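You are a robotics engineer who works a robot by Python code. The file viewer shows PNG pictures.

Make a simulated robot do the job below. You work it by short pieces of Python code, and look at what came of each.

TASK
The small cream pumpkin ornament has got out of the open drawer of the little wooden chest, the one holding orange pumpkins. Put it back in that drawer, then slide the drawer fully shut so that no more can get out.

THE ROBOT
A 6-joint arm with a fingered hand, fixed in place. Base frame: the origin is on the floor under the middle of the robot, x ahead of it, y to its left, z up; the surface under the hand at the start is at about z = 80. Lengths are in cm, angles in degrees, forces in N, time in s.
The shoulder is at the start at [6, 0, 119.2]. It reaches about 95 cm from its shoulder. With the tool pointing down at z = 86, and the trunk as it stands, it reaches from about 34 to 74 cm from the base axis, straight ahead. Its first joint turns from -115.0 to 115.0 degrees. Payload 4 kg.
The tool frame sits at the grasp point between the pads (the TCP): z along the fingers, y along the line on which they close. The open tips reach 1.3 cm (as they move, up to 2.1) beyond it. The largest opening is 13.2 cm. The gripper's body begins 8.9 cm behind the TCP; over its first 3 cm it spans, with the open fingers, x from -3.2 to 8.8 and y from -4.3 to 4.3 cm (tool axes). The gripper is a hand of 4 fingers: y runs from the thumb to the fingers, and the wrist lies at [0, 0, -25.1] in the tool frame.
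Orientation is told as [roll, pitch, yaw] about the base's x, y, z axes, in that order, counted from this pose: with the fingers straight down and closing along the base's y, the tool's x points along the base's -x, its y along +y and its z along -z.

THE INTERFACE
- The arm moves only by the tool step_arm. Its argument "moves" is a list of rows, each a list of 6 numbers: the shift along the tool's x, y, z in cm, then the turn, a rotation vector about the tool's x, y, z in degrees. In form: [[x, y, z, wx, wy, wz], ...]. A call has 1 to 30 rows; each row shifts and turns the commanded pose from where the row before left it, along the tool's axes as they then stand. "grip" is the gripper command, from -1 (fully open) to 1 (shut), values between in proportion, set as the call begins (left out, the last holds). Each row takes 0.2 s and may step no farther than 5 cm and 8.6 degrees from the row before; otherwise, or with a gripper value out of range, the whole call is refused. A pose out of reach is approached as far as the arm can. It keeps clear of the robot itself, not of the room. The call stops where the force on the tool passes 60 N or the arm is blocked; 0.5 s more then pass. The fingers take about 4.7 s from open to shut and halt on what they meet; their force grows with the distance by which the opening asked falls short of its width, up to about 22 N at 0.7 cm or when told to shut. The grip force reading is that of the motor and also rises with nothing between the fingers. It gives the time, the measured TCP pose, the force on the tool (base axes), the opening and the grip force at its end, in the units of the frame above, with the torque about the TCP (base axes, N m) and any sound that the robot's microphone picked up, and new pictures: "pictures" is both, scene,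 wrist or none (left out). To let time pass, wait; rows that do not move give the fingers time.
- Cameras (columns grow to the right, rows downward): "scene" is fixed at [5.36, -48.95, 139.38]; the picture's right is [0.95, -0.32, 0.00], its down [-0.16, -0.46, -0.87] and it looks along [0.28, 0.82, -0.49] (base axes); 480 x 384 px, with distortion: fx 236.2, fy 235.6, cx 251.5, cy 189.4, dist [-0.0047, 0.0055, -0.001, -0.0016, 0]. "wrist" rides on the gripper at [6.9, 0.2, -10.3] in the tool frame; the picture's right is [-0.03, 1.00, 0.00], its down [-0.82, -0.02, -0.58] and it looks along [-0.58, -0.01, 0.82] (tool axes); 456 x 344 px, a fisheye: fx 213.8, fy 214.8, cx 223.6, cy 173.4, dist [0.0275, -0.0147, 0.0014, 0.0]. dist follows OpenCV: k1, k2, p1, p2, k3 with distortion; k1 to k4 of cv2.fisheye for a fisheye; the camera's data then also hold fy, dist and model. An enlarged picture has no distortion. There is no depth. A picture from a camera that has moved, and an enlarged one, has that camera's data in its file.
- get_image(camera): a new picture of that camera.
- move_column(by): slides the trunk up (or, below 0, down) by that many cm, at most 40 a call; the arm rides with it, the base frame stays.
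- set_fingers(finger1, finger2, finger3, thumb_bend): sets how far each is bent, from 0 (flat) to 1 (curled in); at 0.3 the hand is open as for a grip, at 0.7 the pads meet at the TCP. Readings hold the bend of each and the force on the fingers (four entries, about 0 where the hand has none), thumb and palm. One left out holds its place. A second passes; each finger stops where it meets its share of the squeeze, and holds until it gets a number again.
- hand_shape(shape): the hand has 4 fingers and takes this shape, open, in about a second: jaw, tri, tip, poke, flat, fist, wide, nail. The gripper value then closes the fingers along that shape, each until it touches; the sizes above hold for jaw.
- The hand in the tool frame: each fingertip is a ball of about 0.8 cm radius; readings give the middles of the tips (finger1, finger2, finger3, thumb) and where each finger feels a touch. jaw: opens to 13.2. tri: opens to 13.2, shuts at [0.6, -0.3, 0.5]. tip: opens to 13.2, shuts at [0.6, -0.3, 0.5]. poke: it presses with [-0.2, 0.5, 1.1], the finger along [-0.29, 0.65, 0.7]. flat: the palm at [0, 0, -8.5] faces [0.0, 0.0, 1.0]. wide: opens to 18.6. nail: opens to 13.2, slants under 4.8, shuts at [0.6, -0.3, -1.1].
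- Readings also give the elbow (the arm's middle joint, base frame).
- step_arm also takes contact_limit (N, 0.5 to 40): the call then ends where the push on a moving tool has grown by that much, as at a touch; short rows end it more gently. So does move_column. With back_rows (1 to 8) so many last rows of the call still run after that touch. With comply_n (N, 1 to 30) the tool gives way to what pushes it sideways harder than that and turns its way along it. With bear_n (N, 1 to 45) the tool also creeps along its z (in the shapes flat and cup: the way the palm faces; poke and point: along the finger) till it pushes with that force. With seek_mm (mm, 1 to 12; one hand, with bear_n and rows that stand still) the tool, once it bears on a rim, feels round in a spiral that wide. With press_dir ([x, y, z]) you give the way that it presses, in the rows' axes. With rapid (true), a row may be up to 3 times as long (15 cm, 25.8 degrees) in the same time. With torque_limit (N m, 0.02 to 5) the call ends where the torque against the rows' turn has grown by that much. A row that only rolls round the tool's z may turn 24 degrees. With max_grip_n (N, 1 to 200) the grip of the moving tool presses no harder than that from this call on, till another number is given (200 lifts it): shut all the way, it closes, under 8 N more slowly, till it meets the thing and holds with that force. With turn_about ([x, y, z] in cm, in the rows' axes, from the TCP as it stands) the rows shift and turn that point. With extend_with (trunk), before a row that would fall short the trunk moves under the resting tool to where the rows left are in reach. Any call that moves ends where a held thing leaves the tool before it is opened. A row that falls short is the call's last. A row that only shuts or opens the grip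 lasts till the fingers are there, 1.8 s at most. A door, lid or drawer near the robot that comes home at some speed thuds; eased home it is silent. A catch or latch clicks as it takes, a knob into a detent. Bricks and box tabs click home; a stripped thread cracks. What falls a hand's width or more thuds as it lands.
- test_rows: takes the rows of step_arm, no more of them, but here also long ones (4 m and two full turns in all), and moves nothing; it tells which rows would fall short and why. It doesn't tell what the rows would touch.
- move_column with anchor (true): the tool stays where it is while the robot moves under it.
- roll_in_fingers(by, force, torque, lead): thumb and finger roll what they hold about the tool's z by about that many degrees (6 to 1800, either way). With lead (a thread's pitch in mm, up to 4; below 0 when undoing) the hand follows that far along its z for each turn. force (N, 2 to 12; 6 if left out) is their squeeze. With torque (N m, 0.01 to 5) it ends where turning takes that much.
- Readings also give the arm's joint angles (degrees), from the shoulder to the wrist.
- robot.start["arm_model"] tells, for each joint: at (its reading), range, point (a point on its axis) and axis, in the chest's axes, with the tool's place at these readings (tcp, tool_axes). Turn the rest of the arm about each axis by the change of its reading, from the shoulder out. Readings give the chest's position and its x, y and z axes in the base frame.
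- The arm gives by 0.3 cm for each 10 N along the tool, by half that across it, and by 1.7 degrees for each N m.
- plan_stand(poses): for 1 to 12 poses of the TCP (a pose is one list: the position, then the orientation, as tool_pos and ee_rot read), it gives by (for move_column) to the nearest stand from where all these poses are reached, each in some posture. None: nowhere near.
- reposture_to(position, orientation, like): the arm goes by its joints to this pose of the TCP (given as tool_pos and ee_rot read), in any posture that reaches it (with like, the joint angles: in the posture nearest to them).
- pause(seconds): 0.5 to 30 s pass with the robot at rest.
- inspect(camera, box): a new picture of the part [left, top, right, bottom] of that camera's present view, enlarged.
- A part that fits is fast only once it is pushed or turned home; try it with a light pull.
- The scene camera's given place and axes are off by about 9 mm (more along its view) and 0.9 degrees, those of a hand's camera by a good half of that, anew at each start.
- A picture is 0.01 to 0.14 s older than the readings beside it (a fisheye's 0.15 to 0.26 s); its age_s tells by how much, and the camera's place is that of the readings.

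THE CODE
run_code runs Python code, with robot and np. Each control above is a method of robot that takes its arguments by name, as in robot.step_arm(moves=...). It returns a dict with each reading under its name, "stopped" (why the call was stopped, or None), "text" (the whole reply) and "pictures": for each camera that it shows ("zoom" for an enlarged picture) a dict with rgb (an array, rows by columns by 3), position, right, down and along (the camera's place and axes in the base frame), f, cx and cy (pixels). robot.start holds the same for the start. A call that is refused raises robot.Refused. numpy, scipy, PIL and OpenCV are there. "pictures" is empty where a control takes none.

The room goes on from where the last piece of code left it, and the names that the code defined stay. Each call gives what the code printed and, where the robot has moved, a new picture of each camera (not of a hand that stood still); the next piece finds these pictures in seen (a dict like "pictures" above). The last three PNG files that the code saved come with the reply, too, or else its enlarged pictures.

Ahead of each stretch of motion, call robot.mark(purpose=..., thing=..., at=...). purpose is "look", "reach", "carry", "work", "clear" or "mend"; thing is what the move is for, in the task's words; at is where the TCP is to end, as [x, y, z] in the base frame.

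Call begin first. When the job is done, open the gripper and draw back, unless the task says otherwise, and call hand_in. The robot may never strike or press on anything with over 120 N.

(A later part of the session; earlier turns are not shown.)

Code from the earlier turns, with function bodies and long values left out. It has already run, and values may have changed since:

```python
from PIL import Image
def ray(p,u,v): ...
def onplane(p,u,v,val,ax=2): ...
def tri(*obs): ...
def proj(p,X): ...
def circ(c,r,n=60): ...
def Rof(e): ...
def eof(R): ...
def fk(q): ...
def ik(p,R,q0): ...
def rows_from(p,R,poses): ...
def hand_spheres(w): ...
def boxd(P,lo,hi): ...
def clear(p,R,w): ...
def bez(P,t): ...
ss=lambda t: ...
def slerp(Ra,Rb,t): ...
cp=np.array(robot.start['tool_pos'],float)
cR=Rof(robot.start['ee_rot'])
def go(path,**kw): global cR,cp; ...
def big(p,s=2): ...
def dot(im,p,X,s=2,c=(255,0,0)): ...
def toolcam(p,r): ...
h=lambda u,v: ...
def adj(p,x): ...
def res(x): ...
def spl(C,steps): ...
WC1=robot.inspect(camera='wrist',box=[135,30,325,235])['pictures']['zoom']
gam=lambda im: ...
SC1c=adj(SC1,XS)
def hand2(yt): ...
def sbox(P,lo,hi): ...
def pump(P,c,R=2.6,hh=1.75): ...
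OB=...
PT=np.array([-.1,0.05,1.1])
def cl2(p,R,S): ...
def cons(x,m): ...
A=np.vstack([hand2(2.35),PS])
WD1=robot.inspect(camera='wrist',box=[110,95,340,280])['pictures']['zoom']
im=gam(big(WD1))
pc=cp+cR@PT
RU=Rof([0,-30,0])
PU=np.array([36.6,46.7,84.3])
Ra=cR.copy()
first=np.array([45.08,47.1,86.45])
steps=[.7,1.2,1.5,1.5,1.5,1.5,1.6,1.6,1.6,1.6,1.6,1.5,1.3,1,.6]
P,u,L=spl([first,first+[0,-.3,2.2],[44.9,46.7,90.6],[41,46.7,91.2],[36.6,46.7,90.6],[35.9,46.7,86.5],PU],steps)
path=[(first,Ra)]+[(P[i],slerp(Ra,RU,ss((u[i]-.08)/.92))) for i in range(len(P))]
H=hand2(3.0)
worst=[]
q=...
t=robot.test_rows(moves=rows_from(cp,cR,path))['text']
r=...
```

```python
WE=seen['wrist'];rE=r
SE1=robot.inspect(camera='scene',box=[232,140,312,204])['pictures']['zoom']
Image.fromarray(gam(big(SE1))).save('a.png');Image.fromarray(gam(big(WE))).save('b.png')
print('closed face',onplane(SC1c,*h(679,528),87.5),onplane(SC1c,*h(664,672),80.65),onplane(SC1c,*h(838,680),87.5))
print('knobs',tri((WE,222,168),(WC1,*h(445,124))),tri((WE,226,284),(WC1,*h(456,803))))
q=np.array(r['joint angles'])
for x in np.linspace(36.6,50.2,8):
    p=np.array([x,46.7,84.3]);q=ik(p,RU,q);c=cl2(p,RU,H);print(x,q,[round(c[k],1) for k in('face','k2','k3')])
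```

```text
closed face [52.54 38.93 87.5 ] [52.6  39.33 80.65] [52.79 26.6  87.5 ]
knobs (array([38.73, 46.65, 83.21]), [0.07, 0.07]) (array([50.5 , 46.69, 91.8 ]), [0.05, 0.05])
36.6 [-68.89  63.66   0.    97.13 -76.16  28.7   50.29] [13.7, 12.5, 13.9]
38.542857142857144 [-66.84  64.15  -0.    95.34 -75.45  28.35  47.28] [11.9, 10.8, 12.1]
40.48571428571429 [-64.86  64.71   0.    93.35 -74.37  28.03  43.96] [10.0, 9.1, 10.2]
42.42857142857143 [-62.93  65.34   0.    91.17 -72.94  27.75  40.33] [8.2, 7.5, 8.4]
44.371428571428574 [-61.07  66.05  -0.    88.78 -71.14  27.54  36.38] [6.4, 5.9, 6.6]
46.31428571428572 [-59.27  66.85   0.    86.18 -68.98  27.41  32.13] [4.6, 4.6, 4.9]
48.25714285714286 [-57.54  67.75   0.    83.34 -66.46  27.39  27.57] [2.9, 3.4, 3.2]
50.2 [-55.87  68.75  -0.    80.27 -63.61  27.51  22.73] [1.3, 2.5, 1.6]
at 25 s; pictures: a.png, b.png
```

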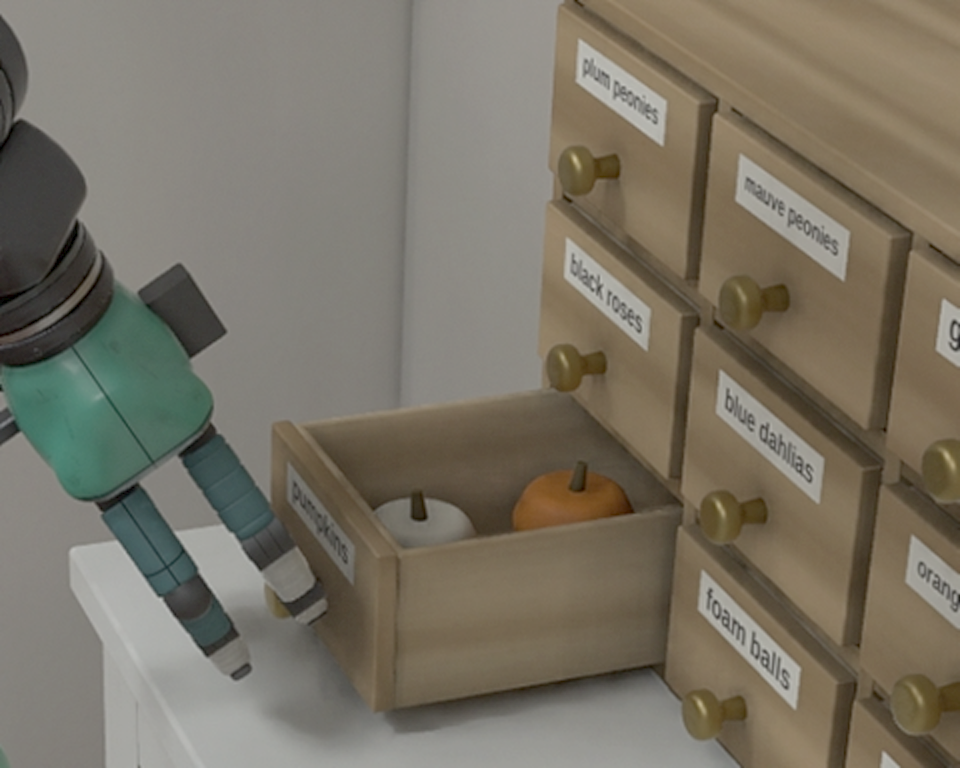

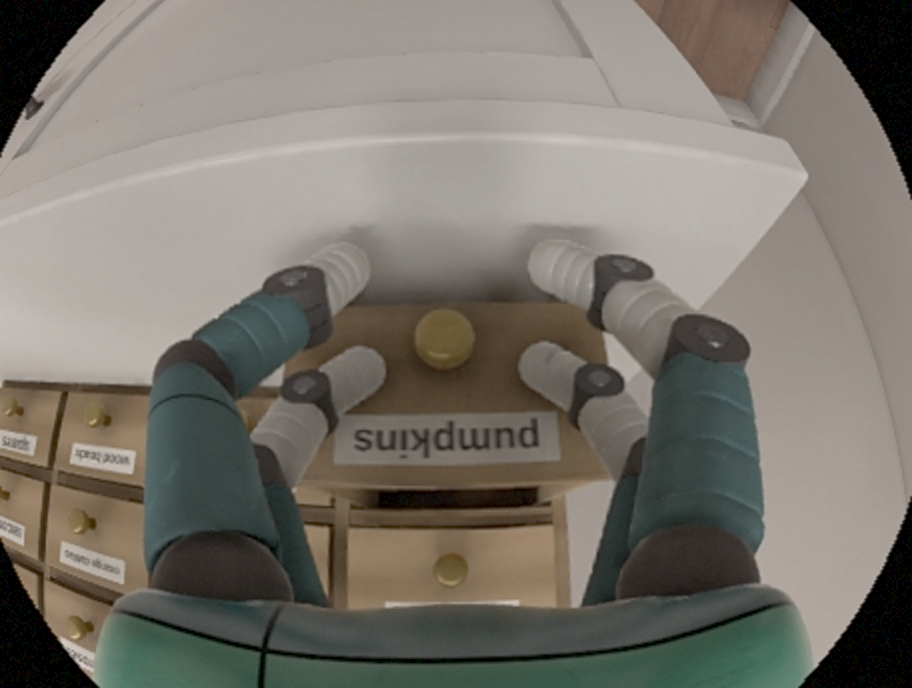

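```python
xs=list(np.arange(37.1,49.2,0.5))+[49.4,49.65,49.85,50.05,50.2]
print(len(xs))
path=[(np.array([x,46.7,84.3]),RU) for x in xs]
robot.mark(purpose='work',thing='open drawer',at=[50.0,46.7,84.3])
r=go(path,contact_limit=10)
SF1=robot.inspect(camera='scene',box=[255,155,315,203])['pictures']['zoom']
WF=robot.get_image(camera='wrist')['pictures']['wrist']
Image.fromarray(gam(big(SF1))).save('a.png');Image.fromarray(gam(big(WF))).save('b.png')
```

```text
30
t: 31.7
tool_pos: [49.44, 46.67, 84.28]
ee_rot: [-0.2, -29.9, 0.0]
contact_force: [-3.6, -0.4, 1.0]
ft_torque: [0.06, -0.05, 0.02]
gripper_width: 4.47
grip_force: 0.0
shape: jaw
bend: [0.56, 0.56, 0.56, 0.57]
finger forces: [0.1, 2.8, 0.9, 0.2, 0.0, 0.0]
fingertips: [[1.77, 3.16, 0.64], [-1.83, 2.95, 0.45], [-1.83, -3.04, 0.48], [1.92, -3.2, 0.61]]
touch: [-, [-2.3, 3.09, 1.42], [-2.22, -2.96, 1.46], -]
joint angles: [-56.5, 68.7, 0.0, 80.9, -64.0, 27.8, 23.8]
elbow: [26.48, 31.16, 129.92]
joints allow a turn about the tool's z of: [150.0, -190.0]
trunk travel left (down, up): [-89.9, 9.1]
chest position: [0.03, 0.04, 119.24]
chest axes: [[1.0, 0.0, 0.0004], [0.0, 1.0, 0.0], [-0.0004, 0.0, 1.0]]
heard: thud
stopped in row 30: the force on the tool changed by as much as was asked; the commanded pose now lies on the row's line, as far along as the tool got
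aim [50.2 46.7 84.3] [  0. -30.   0.]
at 32 s; pictures: scene, wrist, a.png, b.png
```

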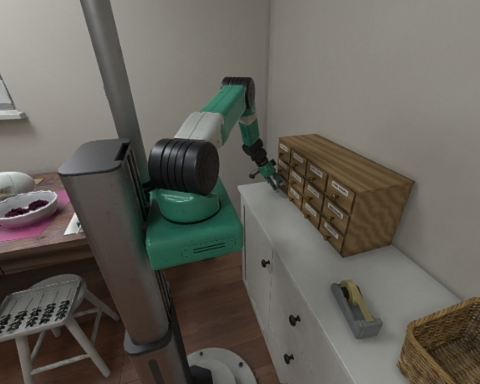

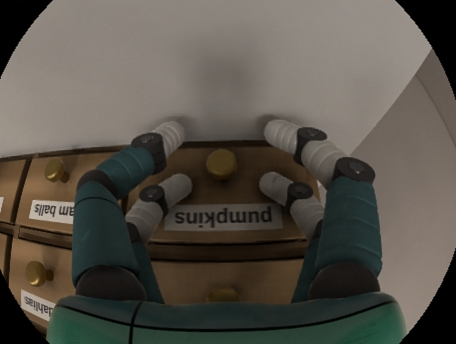

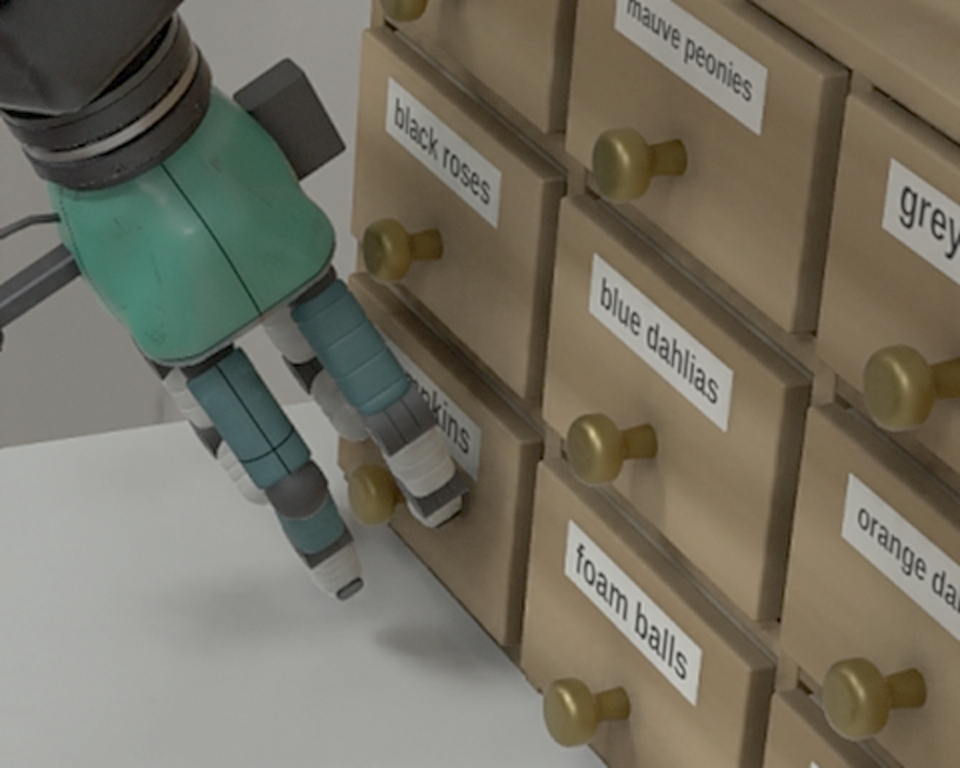

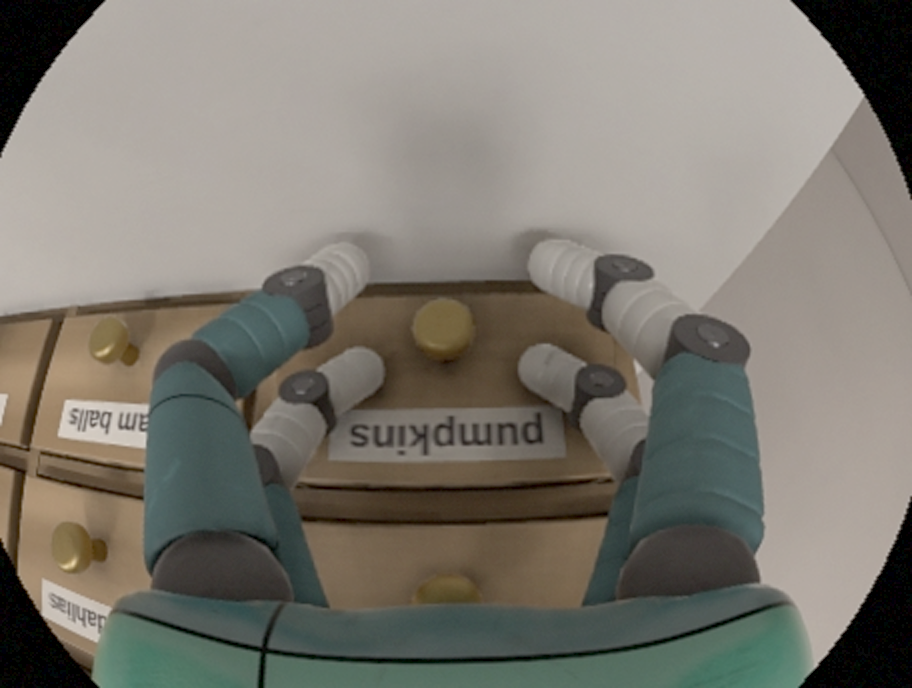

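```python
PE=np.array([39.0,44.0,96.0]);p0=cp.copy();Ra=cR.copy();N=14
path=[(bez([p0,p0+[-6,0,1.5],PE],ss(.08+.92*i/N)),slerp(Ra,Rof([0,-25,0]),ss(i/N))) for i in range(1,N+1)]
t=robot.test_rows(moves=rows_from(cp,cR,path))['text'];print(t)
if 'every row is in reach' in t:
    robot.mark(purpose='clear',thing='drawer',at=[float(v) for v in PE])
    r=go(path,grip=-1)
SG1=robot.inspect(camera='scene',box=[255,155,315,203])['pictures']['zoom']
SG2=robot.inspect(camera='scene',box=[230,110,480,384])['pictures']['zoom']
Image.fromarray(gam(big(SG1))).save('a.png');Image.fromarray(gam(big(SG2))).save('b.png')
```

```text
every row is in reach
fingertips at the last pose, as now bent (base frame): [[37.7, 47.1, 94.6], [40.9, 47.0, 96.2], [40.9, 41.0, 96.2], [37.6, 40.9, 94.6]]
t: 34.9
tool_pos: [39.05, 44.01, 96.03]
ee_rot: [-0.1, -25.4, 0.0]
contact_force: [0.4, 0.3, 0.0]
ft_torque: [0.03, -0.01, 0.0]
gripper_width: 13.08
grip_force: 0.1
shape: jaw
bend: [0.3, 0.3, 0.3, 0.3]
finger forces: [0.0, 0.0, 0.0, 0.1, 0.0, 0.1]
fingertips: [[1.82, 7.39, 0.54], [-1.72, 7.46, 0.45], [-1.74, -7.4, 0.48], [1.88, -7.35, 0.57]]
joint angles: [-63.1, 47.4, 0.0, 103.0, -54.1, 28.1, 21.2]
elbow: [19.85, 27.89, 142.92]
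joints allow a turn about the tool's z of: [150.0, -190.0]
trunk travel left (down, up): [-89.9, 9.1]
chest position: [0.08, 0.04, 119.23]
chest axes: [[1.0, 0.0, 0.0], [0.0, 1.0, 0.0], [0.0, 0.0, 1.0]]
aim [39. 44. 96.] [  0. -25.  -0.]
at 35 s; pictures: scene, wrist, a.png, b.png
```

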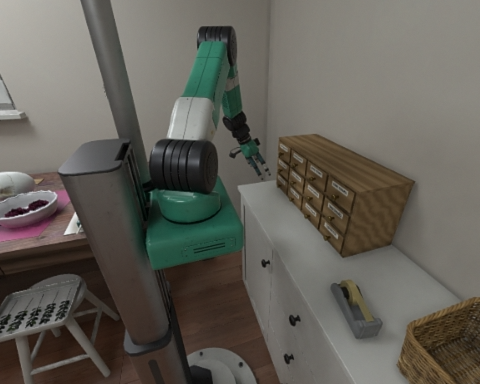

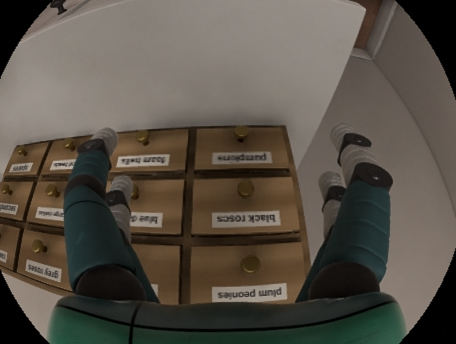

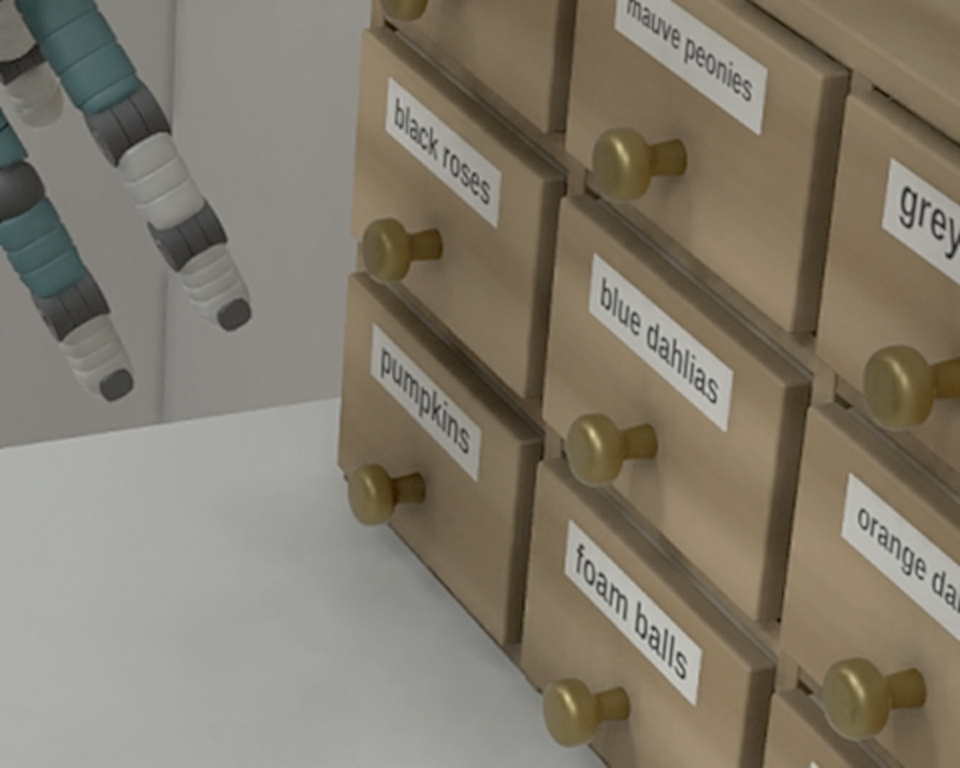

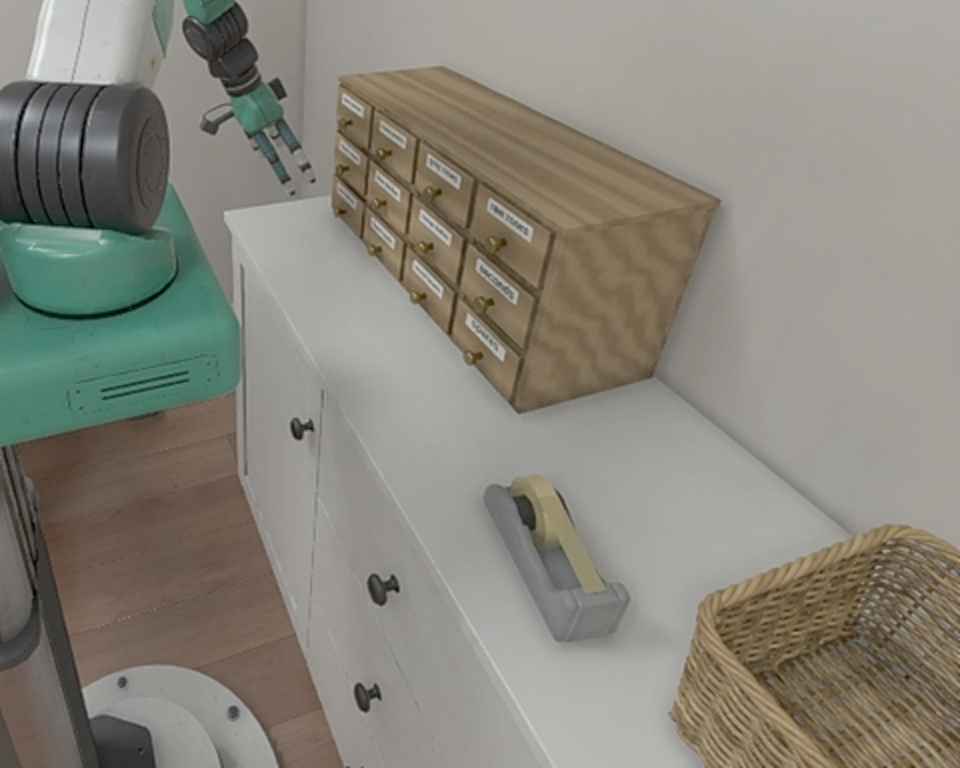

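Request:
hand_in()

```text
Handed in.
```

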